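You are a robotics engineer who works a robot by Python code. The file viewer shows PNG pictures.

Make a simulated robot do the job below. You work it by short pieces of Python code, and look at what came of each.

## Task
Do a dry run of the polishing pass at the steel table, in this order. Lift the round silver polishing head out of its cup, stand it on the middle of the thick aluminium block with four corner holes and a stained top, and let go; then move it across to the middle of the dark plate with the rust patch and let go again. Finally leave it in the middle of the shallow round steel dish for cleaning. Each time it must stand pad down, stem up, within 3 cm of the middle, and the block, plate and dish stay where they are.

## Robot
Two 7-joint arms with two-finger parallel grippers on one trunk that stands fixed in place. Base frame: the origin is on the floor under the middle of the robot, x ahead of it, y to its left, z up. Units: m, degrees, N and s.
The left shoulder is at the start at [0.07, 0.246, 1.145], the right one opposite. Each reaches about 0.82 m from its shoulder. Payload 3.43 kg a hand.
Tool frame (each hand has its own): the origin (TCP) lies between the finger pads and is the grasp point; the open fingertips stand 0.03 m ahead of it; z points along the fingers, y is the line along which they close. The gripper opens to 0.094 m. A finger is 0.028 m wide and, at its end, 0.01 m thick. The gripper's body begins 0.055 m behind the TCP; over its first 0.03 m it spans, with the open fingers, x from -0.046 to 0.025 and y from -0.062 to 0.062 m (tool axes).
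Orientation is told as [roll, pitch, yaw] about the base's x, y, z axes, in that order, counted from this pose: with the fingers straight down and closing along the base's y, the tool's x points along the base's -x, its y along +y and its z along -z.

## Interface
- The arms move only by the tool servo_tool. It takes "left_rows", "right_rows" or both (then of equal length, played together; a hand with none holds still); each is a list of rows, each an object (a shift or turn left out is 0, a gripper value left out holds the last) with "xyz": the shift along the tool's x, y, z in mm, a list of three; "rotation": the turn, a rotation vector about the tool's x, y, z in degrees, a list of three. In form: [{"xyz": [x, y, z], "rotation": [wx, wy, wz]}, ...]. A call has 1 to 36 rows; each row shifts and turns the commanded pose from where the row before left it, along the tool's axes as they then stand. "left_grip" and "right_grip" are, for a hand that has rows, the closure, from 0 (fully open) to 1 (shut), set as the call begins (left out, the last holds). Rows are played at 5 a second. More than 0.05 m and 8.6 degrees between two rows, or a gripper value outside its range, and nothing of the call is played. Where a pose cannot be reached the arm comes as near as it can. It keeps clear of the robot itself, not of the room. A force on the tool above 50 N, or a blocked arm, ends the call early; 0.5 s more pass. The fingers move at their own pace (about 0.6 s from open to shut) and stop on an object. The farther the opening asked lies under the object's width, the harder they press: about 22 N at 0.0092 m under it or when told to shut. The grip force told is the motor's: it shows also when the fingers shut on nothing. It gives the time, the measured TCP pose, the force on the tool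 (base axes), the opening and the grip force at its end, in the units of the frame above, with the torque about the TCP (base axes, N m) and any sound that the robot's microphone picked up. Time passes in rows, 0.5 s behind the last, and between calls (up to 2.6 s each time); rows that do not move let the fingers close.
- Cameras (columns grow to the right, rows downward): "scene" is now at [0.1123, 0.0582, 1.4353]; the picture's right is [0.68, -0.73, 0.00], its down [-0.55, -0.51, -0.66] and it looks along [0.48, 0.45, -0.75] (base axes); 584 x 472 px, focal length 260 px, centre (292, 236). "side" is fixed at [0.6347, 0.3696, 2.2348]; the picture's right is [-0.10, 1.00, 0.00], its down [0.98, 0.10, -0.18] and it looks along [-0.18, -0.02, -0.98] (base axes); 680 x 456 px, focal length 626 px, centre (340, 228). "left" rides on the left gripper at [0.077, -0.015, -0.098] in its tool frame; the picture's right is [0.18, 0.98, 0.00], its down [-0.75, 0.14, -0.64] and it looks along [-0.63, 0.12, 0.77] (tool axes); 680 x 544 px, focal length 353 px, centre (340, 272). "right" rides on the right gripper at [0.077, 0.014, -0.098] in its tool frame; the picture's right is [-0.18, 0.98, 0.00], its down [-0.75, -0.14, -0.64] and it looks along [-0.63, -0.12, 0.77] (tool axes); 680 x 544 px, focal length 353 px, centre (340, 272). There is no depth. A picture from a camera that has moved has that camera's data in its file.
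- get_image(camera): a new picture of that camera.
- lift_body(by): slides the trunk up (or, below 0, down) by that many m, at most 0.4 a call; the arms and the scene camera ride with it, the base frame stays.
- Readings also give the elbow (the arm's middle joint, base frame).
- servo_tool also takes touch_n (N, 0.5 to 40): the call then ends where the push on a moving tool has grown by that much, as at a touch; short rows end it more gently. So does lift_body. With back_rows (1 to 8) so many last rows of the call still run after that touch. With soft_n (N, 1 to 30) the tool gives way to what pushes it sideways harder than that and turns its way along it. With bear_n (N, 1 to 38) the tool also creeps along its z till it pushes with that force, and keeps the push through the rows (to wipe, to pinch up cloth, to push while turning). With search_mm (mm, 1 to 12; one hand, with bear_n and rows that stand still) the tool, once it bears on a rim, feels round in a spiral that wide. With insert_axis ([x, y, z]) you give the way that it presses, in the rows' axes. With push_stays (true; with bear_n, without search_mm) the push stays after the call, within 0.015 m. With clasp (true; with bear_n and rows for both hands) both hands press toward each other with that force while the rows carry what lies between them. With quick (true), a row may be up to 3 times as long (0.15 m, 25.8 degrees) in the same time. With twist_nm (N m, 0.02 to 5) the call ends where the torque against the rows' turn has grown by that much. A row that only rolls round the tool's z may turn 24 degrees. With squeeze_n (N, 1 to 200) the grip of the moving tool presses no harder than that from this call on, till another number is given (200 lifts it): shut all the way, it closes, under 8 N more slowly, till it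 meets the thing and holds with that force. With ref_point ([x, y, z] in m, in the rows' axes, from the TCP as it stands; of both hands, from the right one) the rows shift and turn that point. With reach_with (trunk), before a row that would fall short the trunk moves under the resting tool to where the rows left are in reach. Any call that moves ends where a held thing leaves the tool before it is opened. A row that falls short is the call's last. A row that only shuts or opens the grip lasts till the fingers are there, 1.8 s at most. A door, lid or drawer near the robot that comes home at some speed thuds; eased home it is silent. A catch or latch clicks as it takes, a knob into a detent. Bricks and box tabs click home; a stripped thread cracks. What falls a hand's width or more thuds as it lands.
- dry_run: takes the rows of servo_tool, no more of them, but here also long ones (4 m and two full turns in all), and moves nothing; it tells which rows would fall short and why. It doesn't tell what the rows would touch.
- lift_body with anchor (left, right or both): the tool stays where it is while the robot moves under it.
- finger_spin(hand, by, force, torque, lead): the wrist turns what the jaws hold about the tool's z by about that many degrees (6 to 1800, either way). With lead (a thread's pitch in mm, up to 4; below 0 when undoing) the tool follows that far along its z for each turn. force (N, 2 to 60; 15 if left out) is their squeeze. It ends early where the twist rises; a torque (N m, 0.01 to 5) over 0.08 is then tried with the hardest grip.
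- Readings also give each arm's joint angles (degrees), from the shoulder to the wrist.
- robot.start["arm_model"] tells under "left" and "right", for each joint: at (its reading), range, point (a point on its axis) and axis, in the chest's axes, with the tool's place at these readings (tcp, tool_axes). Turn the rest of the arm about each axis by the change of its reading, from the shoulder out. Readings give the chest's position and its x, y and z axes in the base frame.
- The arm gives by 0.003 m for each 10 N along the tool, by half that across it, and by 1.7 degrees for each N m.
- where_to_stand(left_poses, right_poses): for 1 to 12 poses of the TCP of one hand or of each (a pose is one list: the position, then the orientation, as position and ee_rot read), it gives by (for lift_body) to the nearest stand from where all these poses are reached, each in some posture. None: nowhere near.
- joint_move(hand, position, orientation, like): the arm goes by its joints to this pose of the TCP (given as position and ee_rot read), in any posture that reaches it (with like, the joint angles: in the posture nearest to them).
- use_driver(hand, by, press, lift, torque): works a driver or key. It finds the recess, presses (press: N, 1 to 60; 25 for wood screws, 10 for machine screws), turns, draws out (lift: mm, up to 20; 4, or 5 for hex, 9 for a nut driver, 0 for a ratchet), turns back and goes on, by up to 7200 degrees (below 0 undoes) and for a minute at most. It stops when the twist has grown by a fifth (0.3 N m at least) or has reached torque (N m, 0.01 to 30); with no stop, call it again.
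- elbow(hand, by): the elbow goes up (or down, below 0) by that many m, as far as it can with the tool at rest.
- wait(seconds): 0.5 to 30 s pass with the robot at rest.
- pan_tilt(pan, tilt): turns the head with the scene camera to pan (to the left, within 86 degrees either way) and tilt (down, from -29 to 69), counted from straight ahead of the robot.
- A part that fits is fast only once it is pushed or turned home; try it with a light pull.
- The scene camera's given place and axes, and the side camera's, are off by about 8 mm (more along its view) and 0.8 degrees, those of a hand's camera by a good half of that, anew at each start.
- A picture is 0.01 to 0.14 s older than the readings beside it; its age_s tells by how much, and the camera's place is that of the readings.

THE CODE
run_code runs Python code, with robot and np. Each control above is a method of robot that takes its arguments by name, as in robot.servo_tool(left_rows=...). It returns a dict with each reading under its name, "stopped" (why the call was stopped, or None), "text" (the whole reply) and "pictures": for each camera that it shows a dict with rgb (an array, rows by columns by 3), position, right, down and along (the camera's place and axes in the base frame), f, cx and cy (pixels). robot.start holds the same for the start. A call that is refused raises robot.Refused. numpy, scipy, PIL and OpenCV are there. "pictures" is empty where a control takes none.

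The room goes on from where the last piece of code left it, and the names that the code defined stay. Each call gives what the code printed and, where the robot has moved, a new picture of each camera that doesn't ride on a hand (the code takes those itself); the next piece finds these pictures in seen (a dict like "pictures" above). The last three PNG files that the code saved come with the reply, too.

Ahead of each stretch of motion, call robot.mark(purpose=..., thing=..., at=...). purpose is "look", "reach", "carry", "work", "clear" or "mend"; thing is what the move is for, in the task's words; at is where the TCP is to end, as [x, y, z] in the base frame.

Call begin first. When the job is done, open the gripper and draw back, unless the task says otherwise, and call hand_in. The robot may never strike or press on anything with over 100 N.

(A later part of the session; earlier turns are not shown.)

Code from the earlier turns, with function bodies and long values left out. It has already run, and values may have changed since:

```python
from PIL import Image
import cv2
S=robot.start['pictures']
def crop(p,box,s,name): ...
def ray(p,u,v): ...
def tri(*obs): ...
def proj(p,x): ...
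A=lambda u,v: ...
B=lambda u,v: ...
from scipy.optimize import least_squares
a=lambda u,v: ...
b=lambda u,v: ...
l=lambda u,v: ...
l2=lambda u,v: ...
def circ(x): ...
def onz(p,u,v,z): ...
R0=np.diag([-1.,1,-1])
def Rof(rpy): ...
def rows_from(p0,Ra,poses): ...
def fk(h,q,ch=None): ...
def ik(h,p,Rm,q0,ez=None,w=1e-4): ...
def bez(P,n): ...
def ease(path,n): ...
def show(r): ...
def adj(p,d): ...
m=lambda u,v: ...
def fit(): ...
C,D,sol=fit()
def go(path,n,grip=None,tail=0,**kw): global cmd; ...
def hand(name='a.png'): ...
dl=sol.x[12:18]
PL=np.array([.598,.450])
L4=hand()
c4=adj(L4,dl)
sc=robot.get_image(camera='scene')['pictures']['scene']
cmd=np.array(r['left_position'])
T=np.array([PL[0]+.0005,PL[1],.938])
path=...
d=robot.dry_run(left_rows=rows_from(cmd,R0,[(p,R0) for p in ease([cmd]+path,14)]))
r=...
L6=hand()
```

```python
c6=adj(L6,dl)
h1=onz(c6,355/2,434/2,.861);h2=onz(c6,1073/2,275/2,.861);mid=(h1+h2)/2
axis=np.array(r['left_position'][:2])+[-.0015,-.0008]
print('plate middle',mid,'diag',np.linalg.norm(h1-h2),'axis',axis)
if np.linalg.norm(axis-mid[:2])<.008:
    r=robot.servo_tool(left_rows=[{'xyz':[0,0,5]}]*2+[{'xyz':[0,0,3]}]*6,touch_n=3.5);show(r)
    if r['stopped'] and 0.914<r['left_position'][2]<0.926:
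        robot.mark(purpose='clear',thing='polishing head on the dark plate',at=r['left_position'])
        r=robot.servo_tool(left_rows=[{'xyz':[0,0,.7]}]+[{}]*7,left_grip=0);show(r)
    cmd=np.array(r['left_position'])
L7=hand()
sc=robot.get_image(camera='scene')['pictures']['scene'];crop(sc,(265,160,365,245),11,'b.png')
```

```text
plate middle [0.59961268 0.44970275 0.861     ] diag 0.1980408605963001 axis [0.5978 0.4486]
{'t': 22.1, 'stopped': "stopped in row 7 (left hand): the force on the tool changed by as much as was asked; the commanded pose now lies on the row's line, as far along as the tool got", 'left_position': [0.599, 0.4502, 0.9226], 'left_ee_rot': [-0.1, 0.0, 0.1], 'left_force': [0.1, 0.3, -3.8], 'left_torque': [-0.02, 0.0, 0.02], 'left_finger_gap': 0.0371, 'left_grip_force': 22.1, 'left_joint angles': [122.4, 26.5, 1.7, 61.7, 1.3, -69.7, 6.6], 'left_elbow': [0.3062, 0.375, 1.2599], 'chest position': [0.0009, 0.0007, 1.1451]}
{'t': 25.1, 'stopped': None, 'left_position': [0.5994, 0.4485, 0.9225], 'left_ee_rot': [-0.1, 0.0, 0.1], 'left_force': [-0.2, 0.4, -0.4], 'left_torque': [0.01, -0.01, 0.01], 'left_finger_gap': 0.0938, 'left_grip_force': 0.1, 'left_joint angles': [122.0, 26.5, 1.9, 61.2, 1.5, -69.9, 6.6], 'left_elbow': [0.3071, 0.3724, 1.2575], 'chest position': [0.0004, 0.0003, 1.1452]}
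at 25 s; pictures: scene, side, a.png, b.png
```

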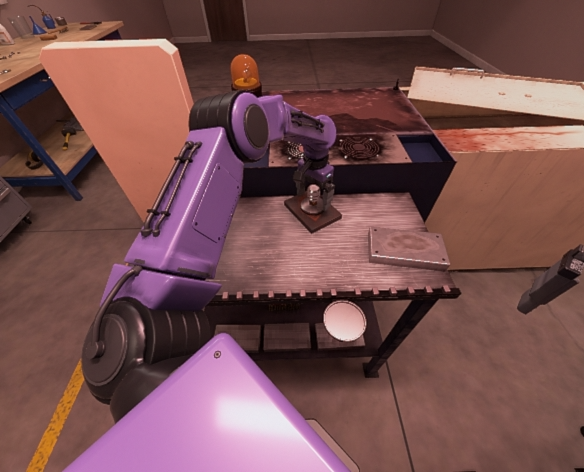

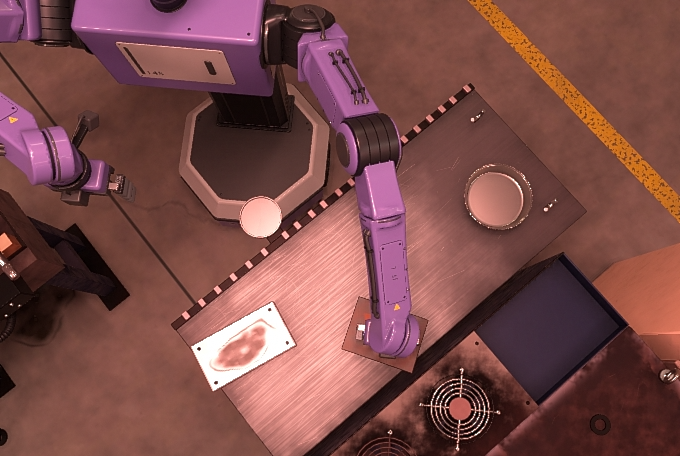

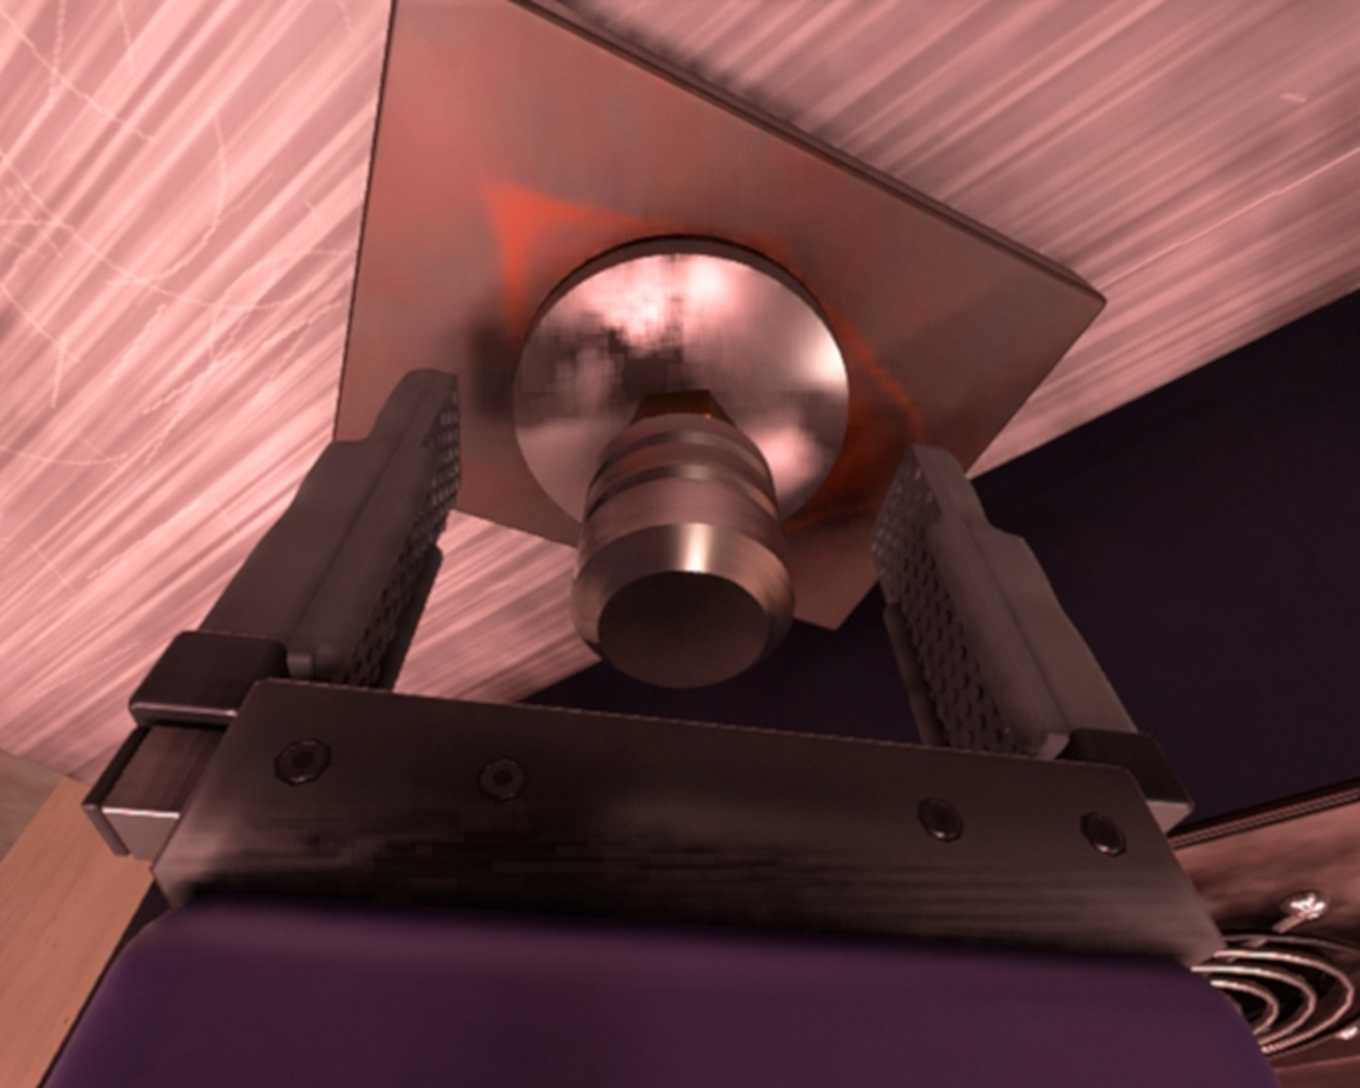

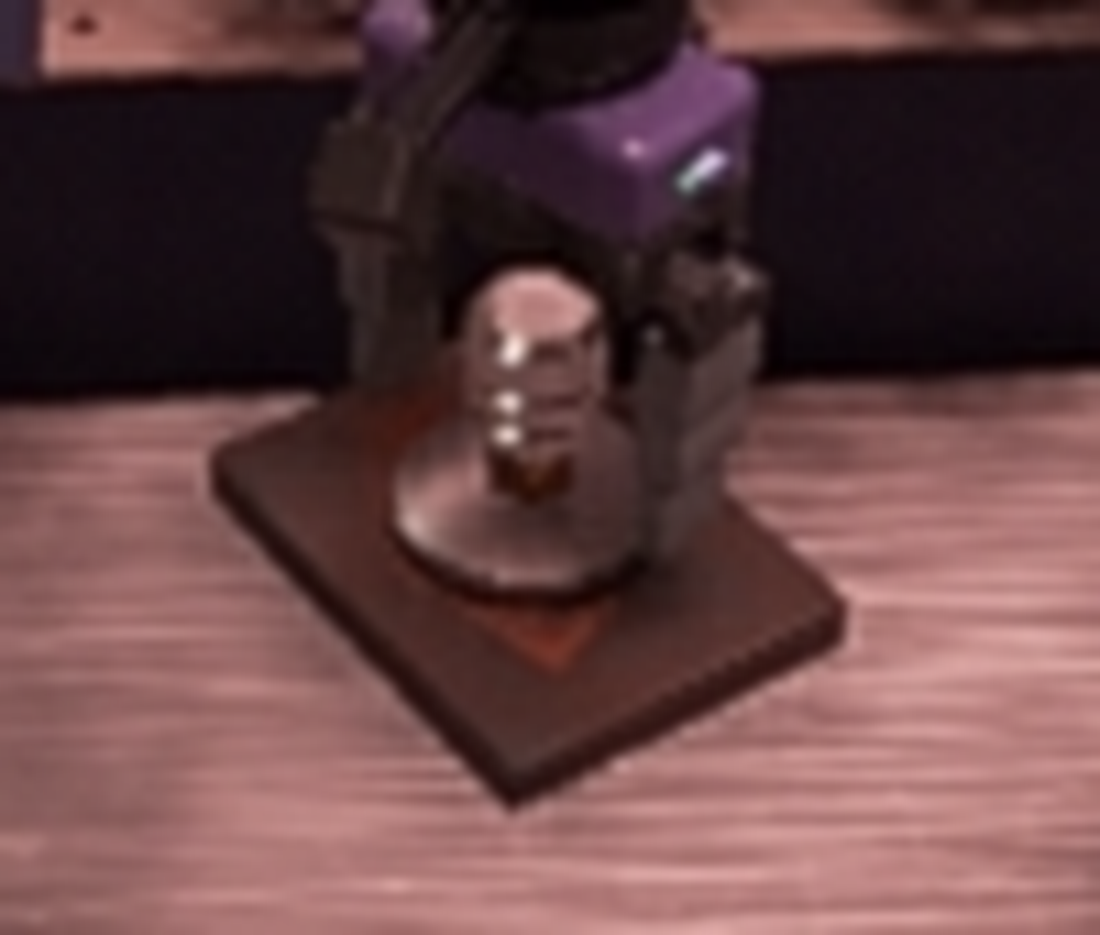

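```python
s=least_squares(circ,[.28,.68,.88,.075]);print('dish rim',s.x.round(4),np.std(s.fun))
DI=s.x[:2].copy()
T=np.array([DI[0]+.002,DI[1]+.0005,.93])
M=np.array([(cmd[0]+T[0])/2,(cmd[1]+T[1])/2,.985])
path=[cmd+[0,0,.012]]+bez([cmd+[0,0,.012],(cmd[0],cmd[1],.975),M],15)+bez([M,(T[0],T[1],.995),(T[0],T[1],.958)],15)+[T]
Pp=ease([cmd]+path,18);print(np.round(Pp,3))
d=robot.dry_run(left_rows=rows_from(cmd,R0,[(p,R0) for p in Pp]+[((T[0],T[1],.905),R0),((T[0],T[1],1.05),R0)]));print(d['text'])
if d['text'].startswith('every') and np.linalg.norm(DI-[.276,.674])<.008:
    robot.mark(purpose='reach',thing='polishing head on the dark plate',at=[float(x) for x in cmd])
    r=robot.servo_tool(left_rows=[{}],left_grip=1);show(r)
    if 0.034<r['left_finger_gap']<0.04:
        robot.mark(purpose='carry',thing='polishing head to the shallow round steel dish',at=[T[0],T[1],.912])
        r=go(path,18)
L8=hand()
```

```text
dish rim [0.2779 0.673  0.8866 0.0743] 0.0007384570522459323
[[0.599 0.448 0.933]
 [0.595 0.452 0.947]
 [0.581 0.461 0.958]
 [0.562 0.475 0.966]
 [0.541 0.49  0.972]
 [0.516 0.507 0.977]
 [0.49  0.525 0.981]
 [0.463 0.545 0.983]
 [0.435 0.564 0.985]
 [0.407 0.584 0.987]
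 [0.38  0.603 0.987]
 [0.354 0.622 0.987]
 [0.329 0.639 0.985]
 [0.307 0.655 0.98 ]
 [0.288 0.668 0.972]
 [0.28  0.674 0.956]
 [0.28  0.674 0.94 ]
 [0.28  0.674 0.93 ]]
every row is in reach
{'t': 26.3, 'stopped': None, 'left_position': [0.5993, 0.4485, 0.9221], 'left_ee_rot': [-0.1, 0.0, 0.1], 'left_force': [0.0, -0.6, 0.4], 'left_torque': [-0.01, -0.01, 0.01], 'left_finger_gap': 0.0372, 'left_grip_force': 22.1, 'left_joint angles': [121.9, 26.4, 1.8, 61.1, 1.5, -69.8, 6.6], 'left_elbow': [0.3071, 0.3724, 1.2575], 'chest position': [0.0006, -0.0009, 1.1449]}
{'t': 31.1, 'stopped': None, 'left_position': [0.2806, 0.676, 0.9302], 'left_ee_rot': [-0.1, 0.0, 0.0], 'left_force': [0.0, -0.1, -5.0], 'left_torque': [0.0, -0.02, -0.04], 'left_finger_gap': 0.0372, 'left_grip_force': 22.4, 'left_joint angles': [154.3, 36.2, -56.8, 91.7, 19.8, -52.6, -53.9], 'left_elbow': [0.1817, 0.4365, 1.337], 'chest position': [0.001, 0.0013, 1.1459]}
at 31 s; pictures: scene, side, a.png
```

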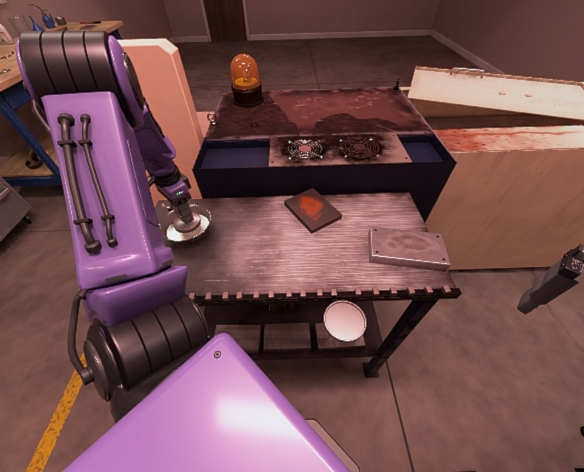

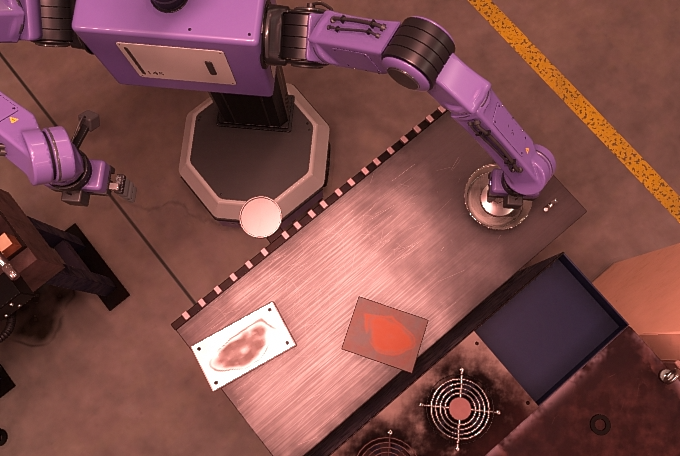

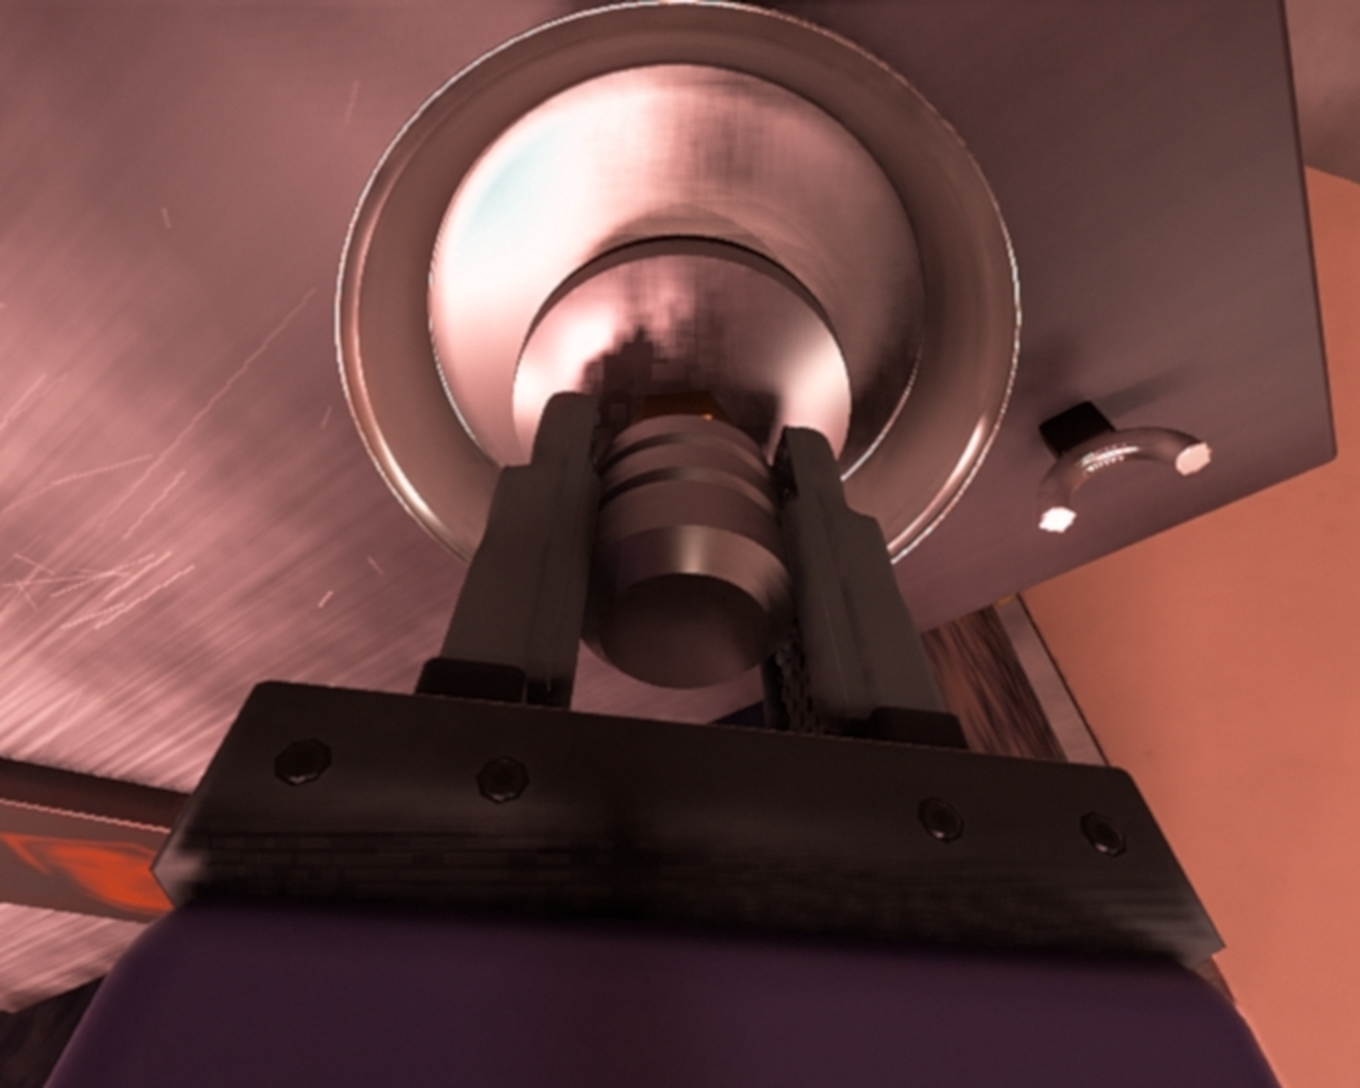

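```python
c8=adj(L8,dl)
pts=np.array([onz(c8,u/2,v/2,.885)[:2] for u,v in [(680,2),(520,37),(400,135),(337,310),(365,450),(450,548),(830,33),(965,145),(1019,310),(985,460),(900,553)]])
s=least_squares(lambda x:np.linalg.norm(pts-x[:2],axis=1)-x[2],[.278,.673,.075]);print('dish',s.x.round(4),np.std(s.fun))
axis=np.array(r['left_position'][:2])+[-.0015,-.0008];e=s.x[:2]-axis;print('axis',axis,'err',e)
if np.linalg.norm(e)<.012:
    dx,dy=float(-e[0]*500),float(e[1]*500)
    r=robot.servo_tool(left_rows=[{'xyz':[dx,dy,4.5]}]*2+[{'xyz':[0,0,3]}]*7,touch_n=3.5);show(r)
    if r['stopped'] and 0.904<r['left_position'][2]<0.918:
        robot.mark(purpose='clear',thing='polishing head in the steel dish',at=[r['left_position'][0],r['left_position'][1],1.06])
        r=robot.servo_tool(left_rows=[{'xyz':[0,0,.7]}]+[{}]*2,left_grip=.25);show(r)
    cmd=np.array(r['left_position'])
L9=hand()
```

```text
dish [0.2764 0.6744 0.0747] 0.0005539618626778681
axis [0.2791 0.6752] err [-0.00267698 -0.0007903 ]
{'t': 32.7, 'stopped': "stopped in row 6 (left hand): the force on the tool changed by as much as was asked; the commanded pose now lies on the row's line, as far along as the tool got", 'left_position': [0.2781, 0.675, 0.9155], 'left_ee_rot': [-0.1, 0.0, -0.1], 'left_force': [-0.3, -0.2, -4.1], 'left_torque': [0.0, -0.02, 0.0], 'left_finger_gap': 0.0372, 'left_grip_force': 22.3, 'left_joint angles': [153.4, 37.6, -56.3, 92.1, 19.1, -50.4, -54.8], 'left_elbow': [0.1806, 0.4415, 1.331], 'chest position': [0.001, 0.0013, 1.1459]}
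{'t': 33.8, 'stopped': None, 'left_position': [0.2783, 0.675, 0.9152], 'left_ee_rot': [-0.1, 0.0, -0.1], 'left_force': [0.4, -0.1, -0.5], 'left_torque': [-0.01, 0.02, 0.01], 'left_finger_gap': 0.0704, 'left_grip_force': 0.1, 'left_joint angles': [153.3, 37.8, -56.2, 91.8, 19.1, -50.5, -54.7], 'left_elbow': [0.1815, 0.4436, 1.3302], 'chest position': [-0.0003, 0.0013, 1.145]}
at 34 s; pictures: scene, side, a.png
```

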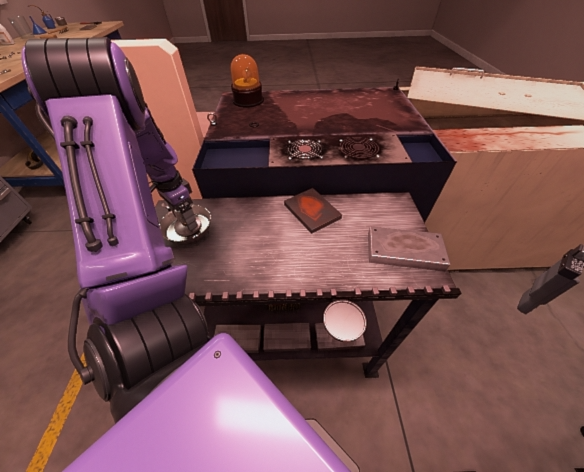

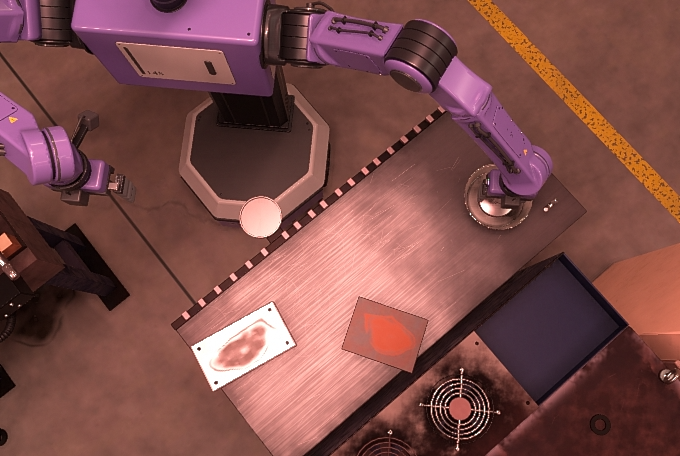

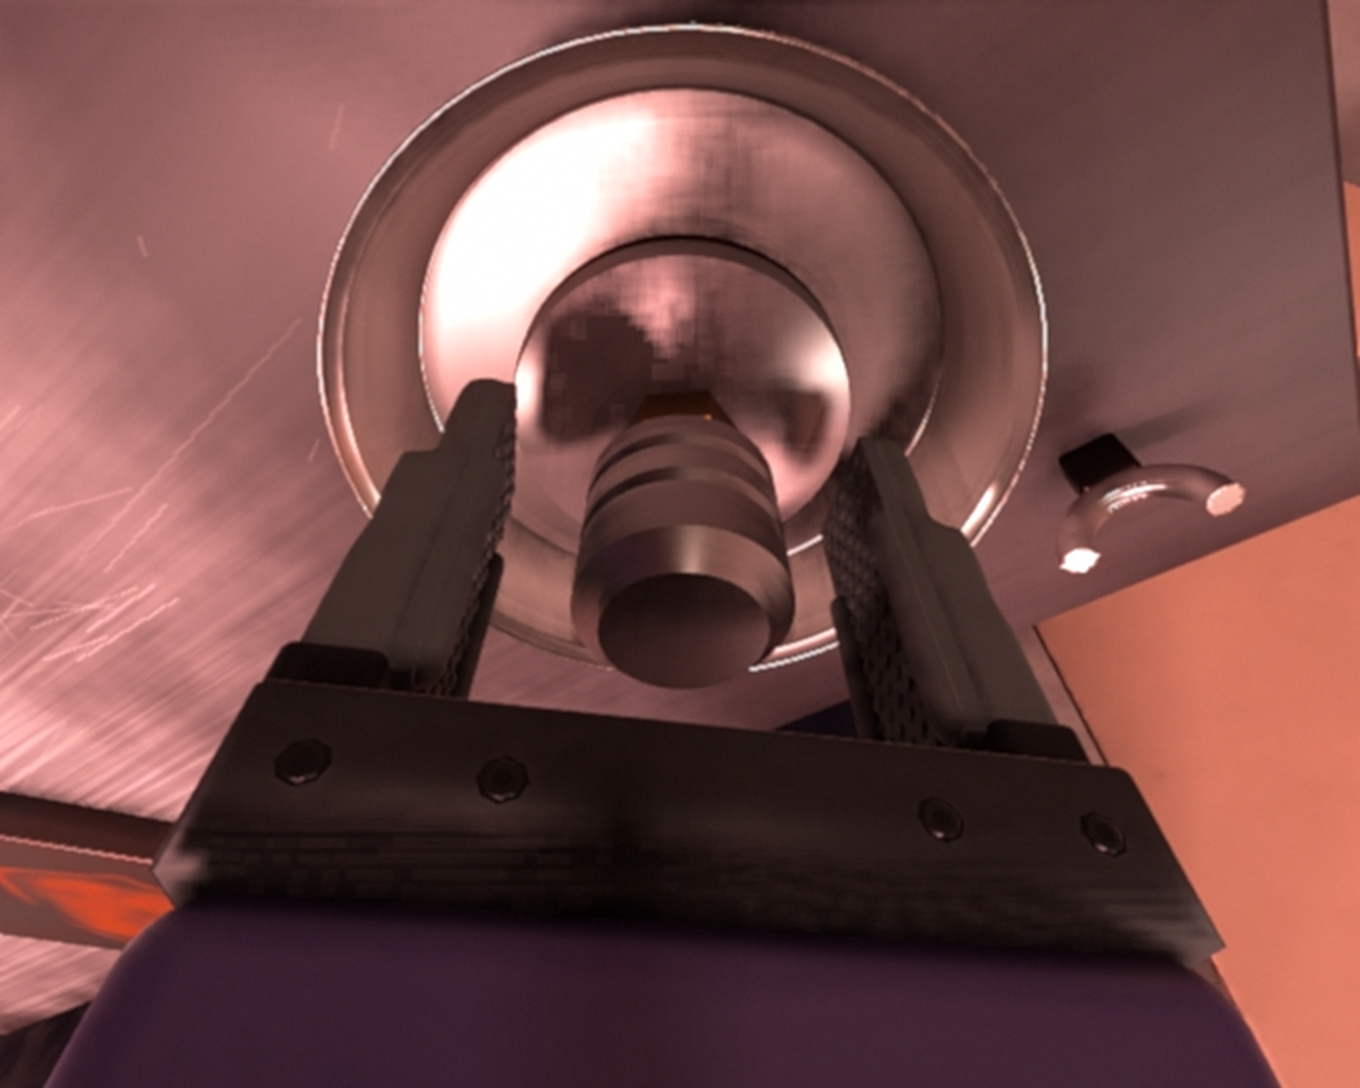

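```python
E=np.array([cmd[0],cmd[1],1.08])
d=robot.dry_run(left_rows=rows_from(cmd,R0,[(p,R0) for p in ease([cmd,E],7)]));print(d['text'])
if d['text'].startswith('every'):
    robot.mark(purpose='clear',thing='polishing head in the steel dish',at=E.tolist())
    r=go([E],7,grip=0)
L10=hand()
sd=robot.get_image(camera='side')['pictures']['side'];sc=robot.get_image(camera='scene')['pictures']['scene']
Image.fromarray(cv2.resize(np.vstack([S['side']['rgb'][130:400,160:600],sd['rgb'][130:400,160:600]]),None,fx=2.2,fy=2.2,interpolation=cv2.INTER_CUBIC)).save('b.png')
crop(sc,(140,170,240,260),9,'c.png')
```

```text
every row is in reach
{'t': 35.8, 'stopped': None, 'left_position': [0.2792, 0.6735, 1.0815], 'left_ee_rot': [-0.1, 0.0, -0.1], 'left_force': [0.3, -0.3, -0.5], 'left_torque': [-0.04, 0.01, 0.01], 'left_finger_gap': 0.0939, 'left_grip_force': 0.0, 'left_joint angles': [155.1, 19.4, -68.0, 87.7, 39.9, -78.3, -53.6], 'left_elbow': [0.1927, 0.368, 1.3792], 'chest position': [-0.0001, 0.0012, 1.1449]}
at 36 s; pictures: scene, side, a.png, b.png, c.png
```

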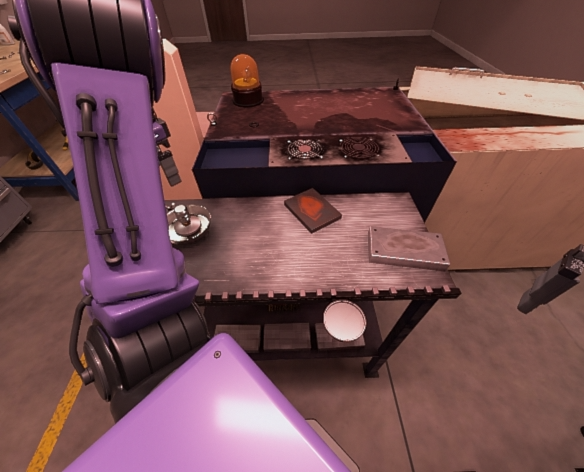

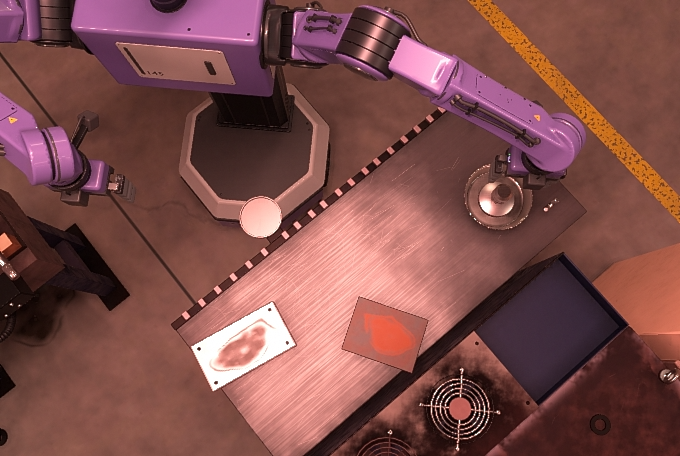

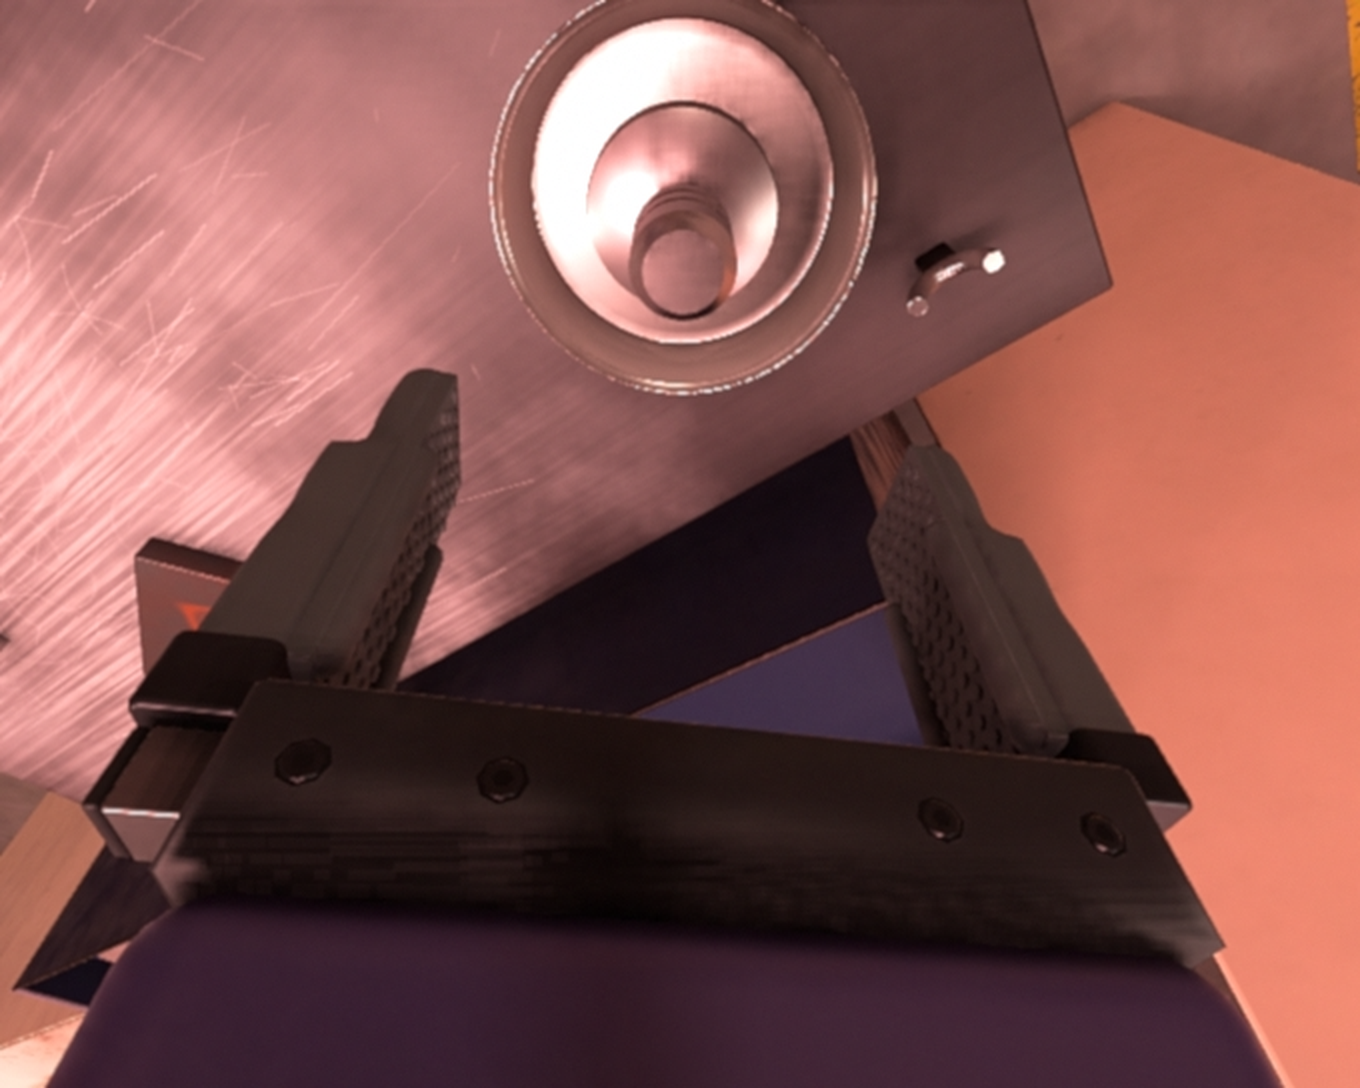

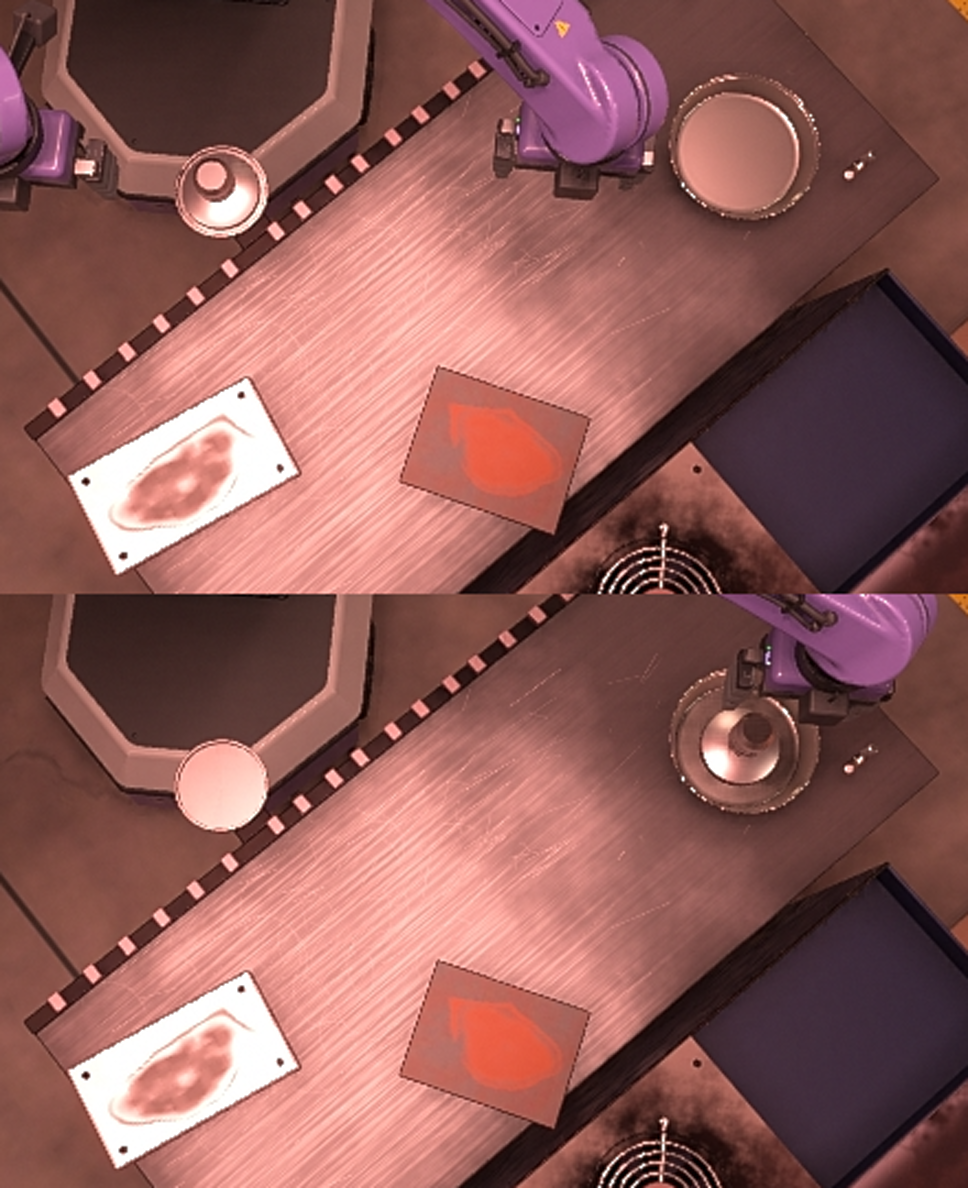

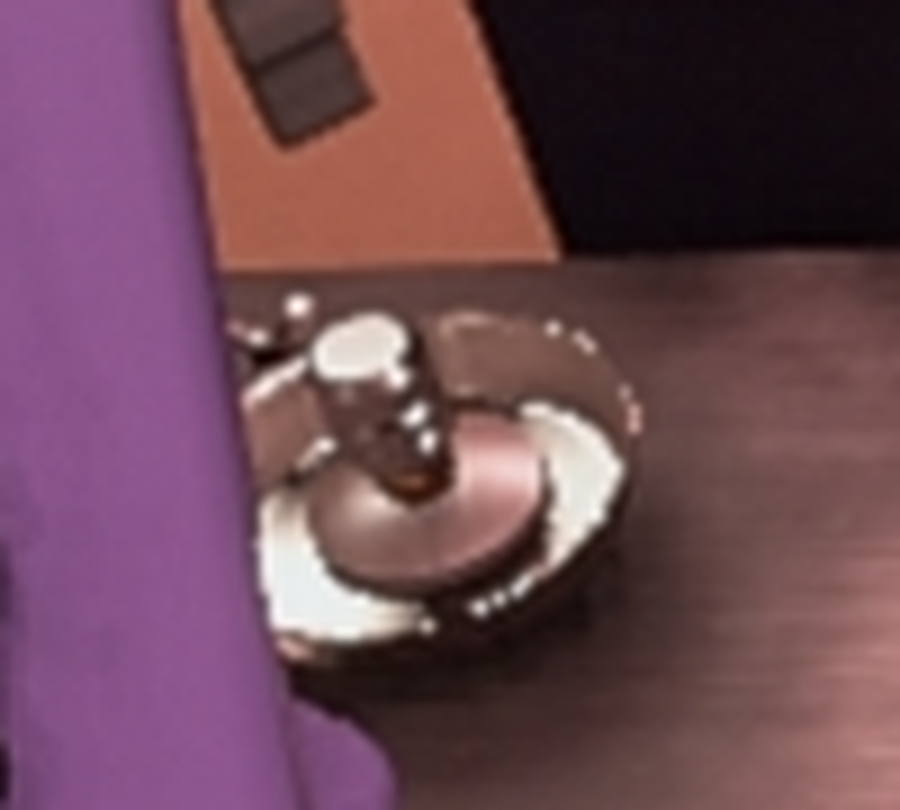

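Request:
hand_in()

```text
Handed in.
```

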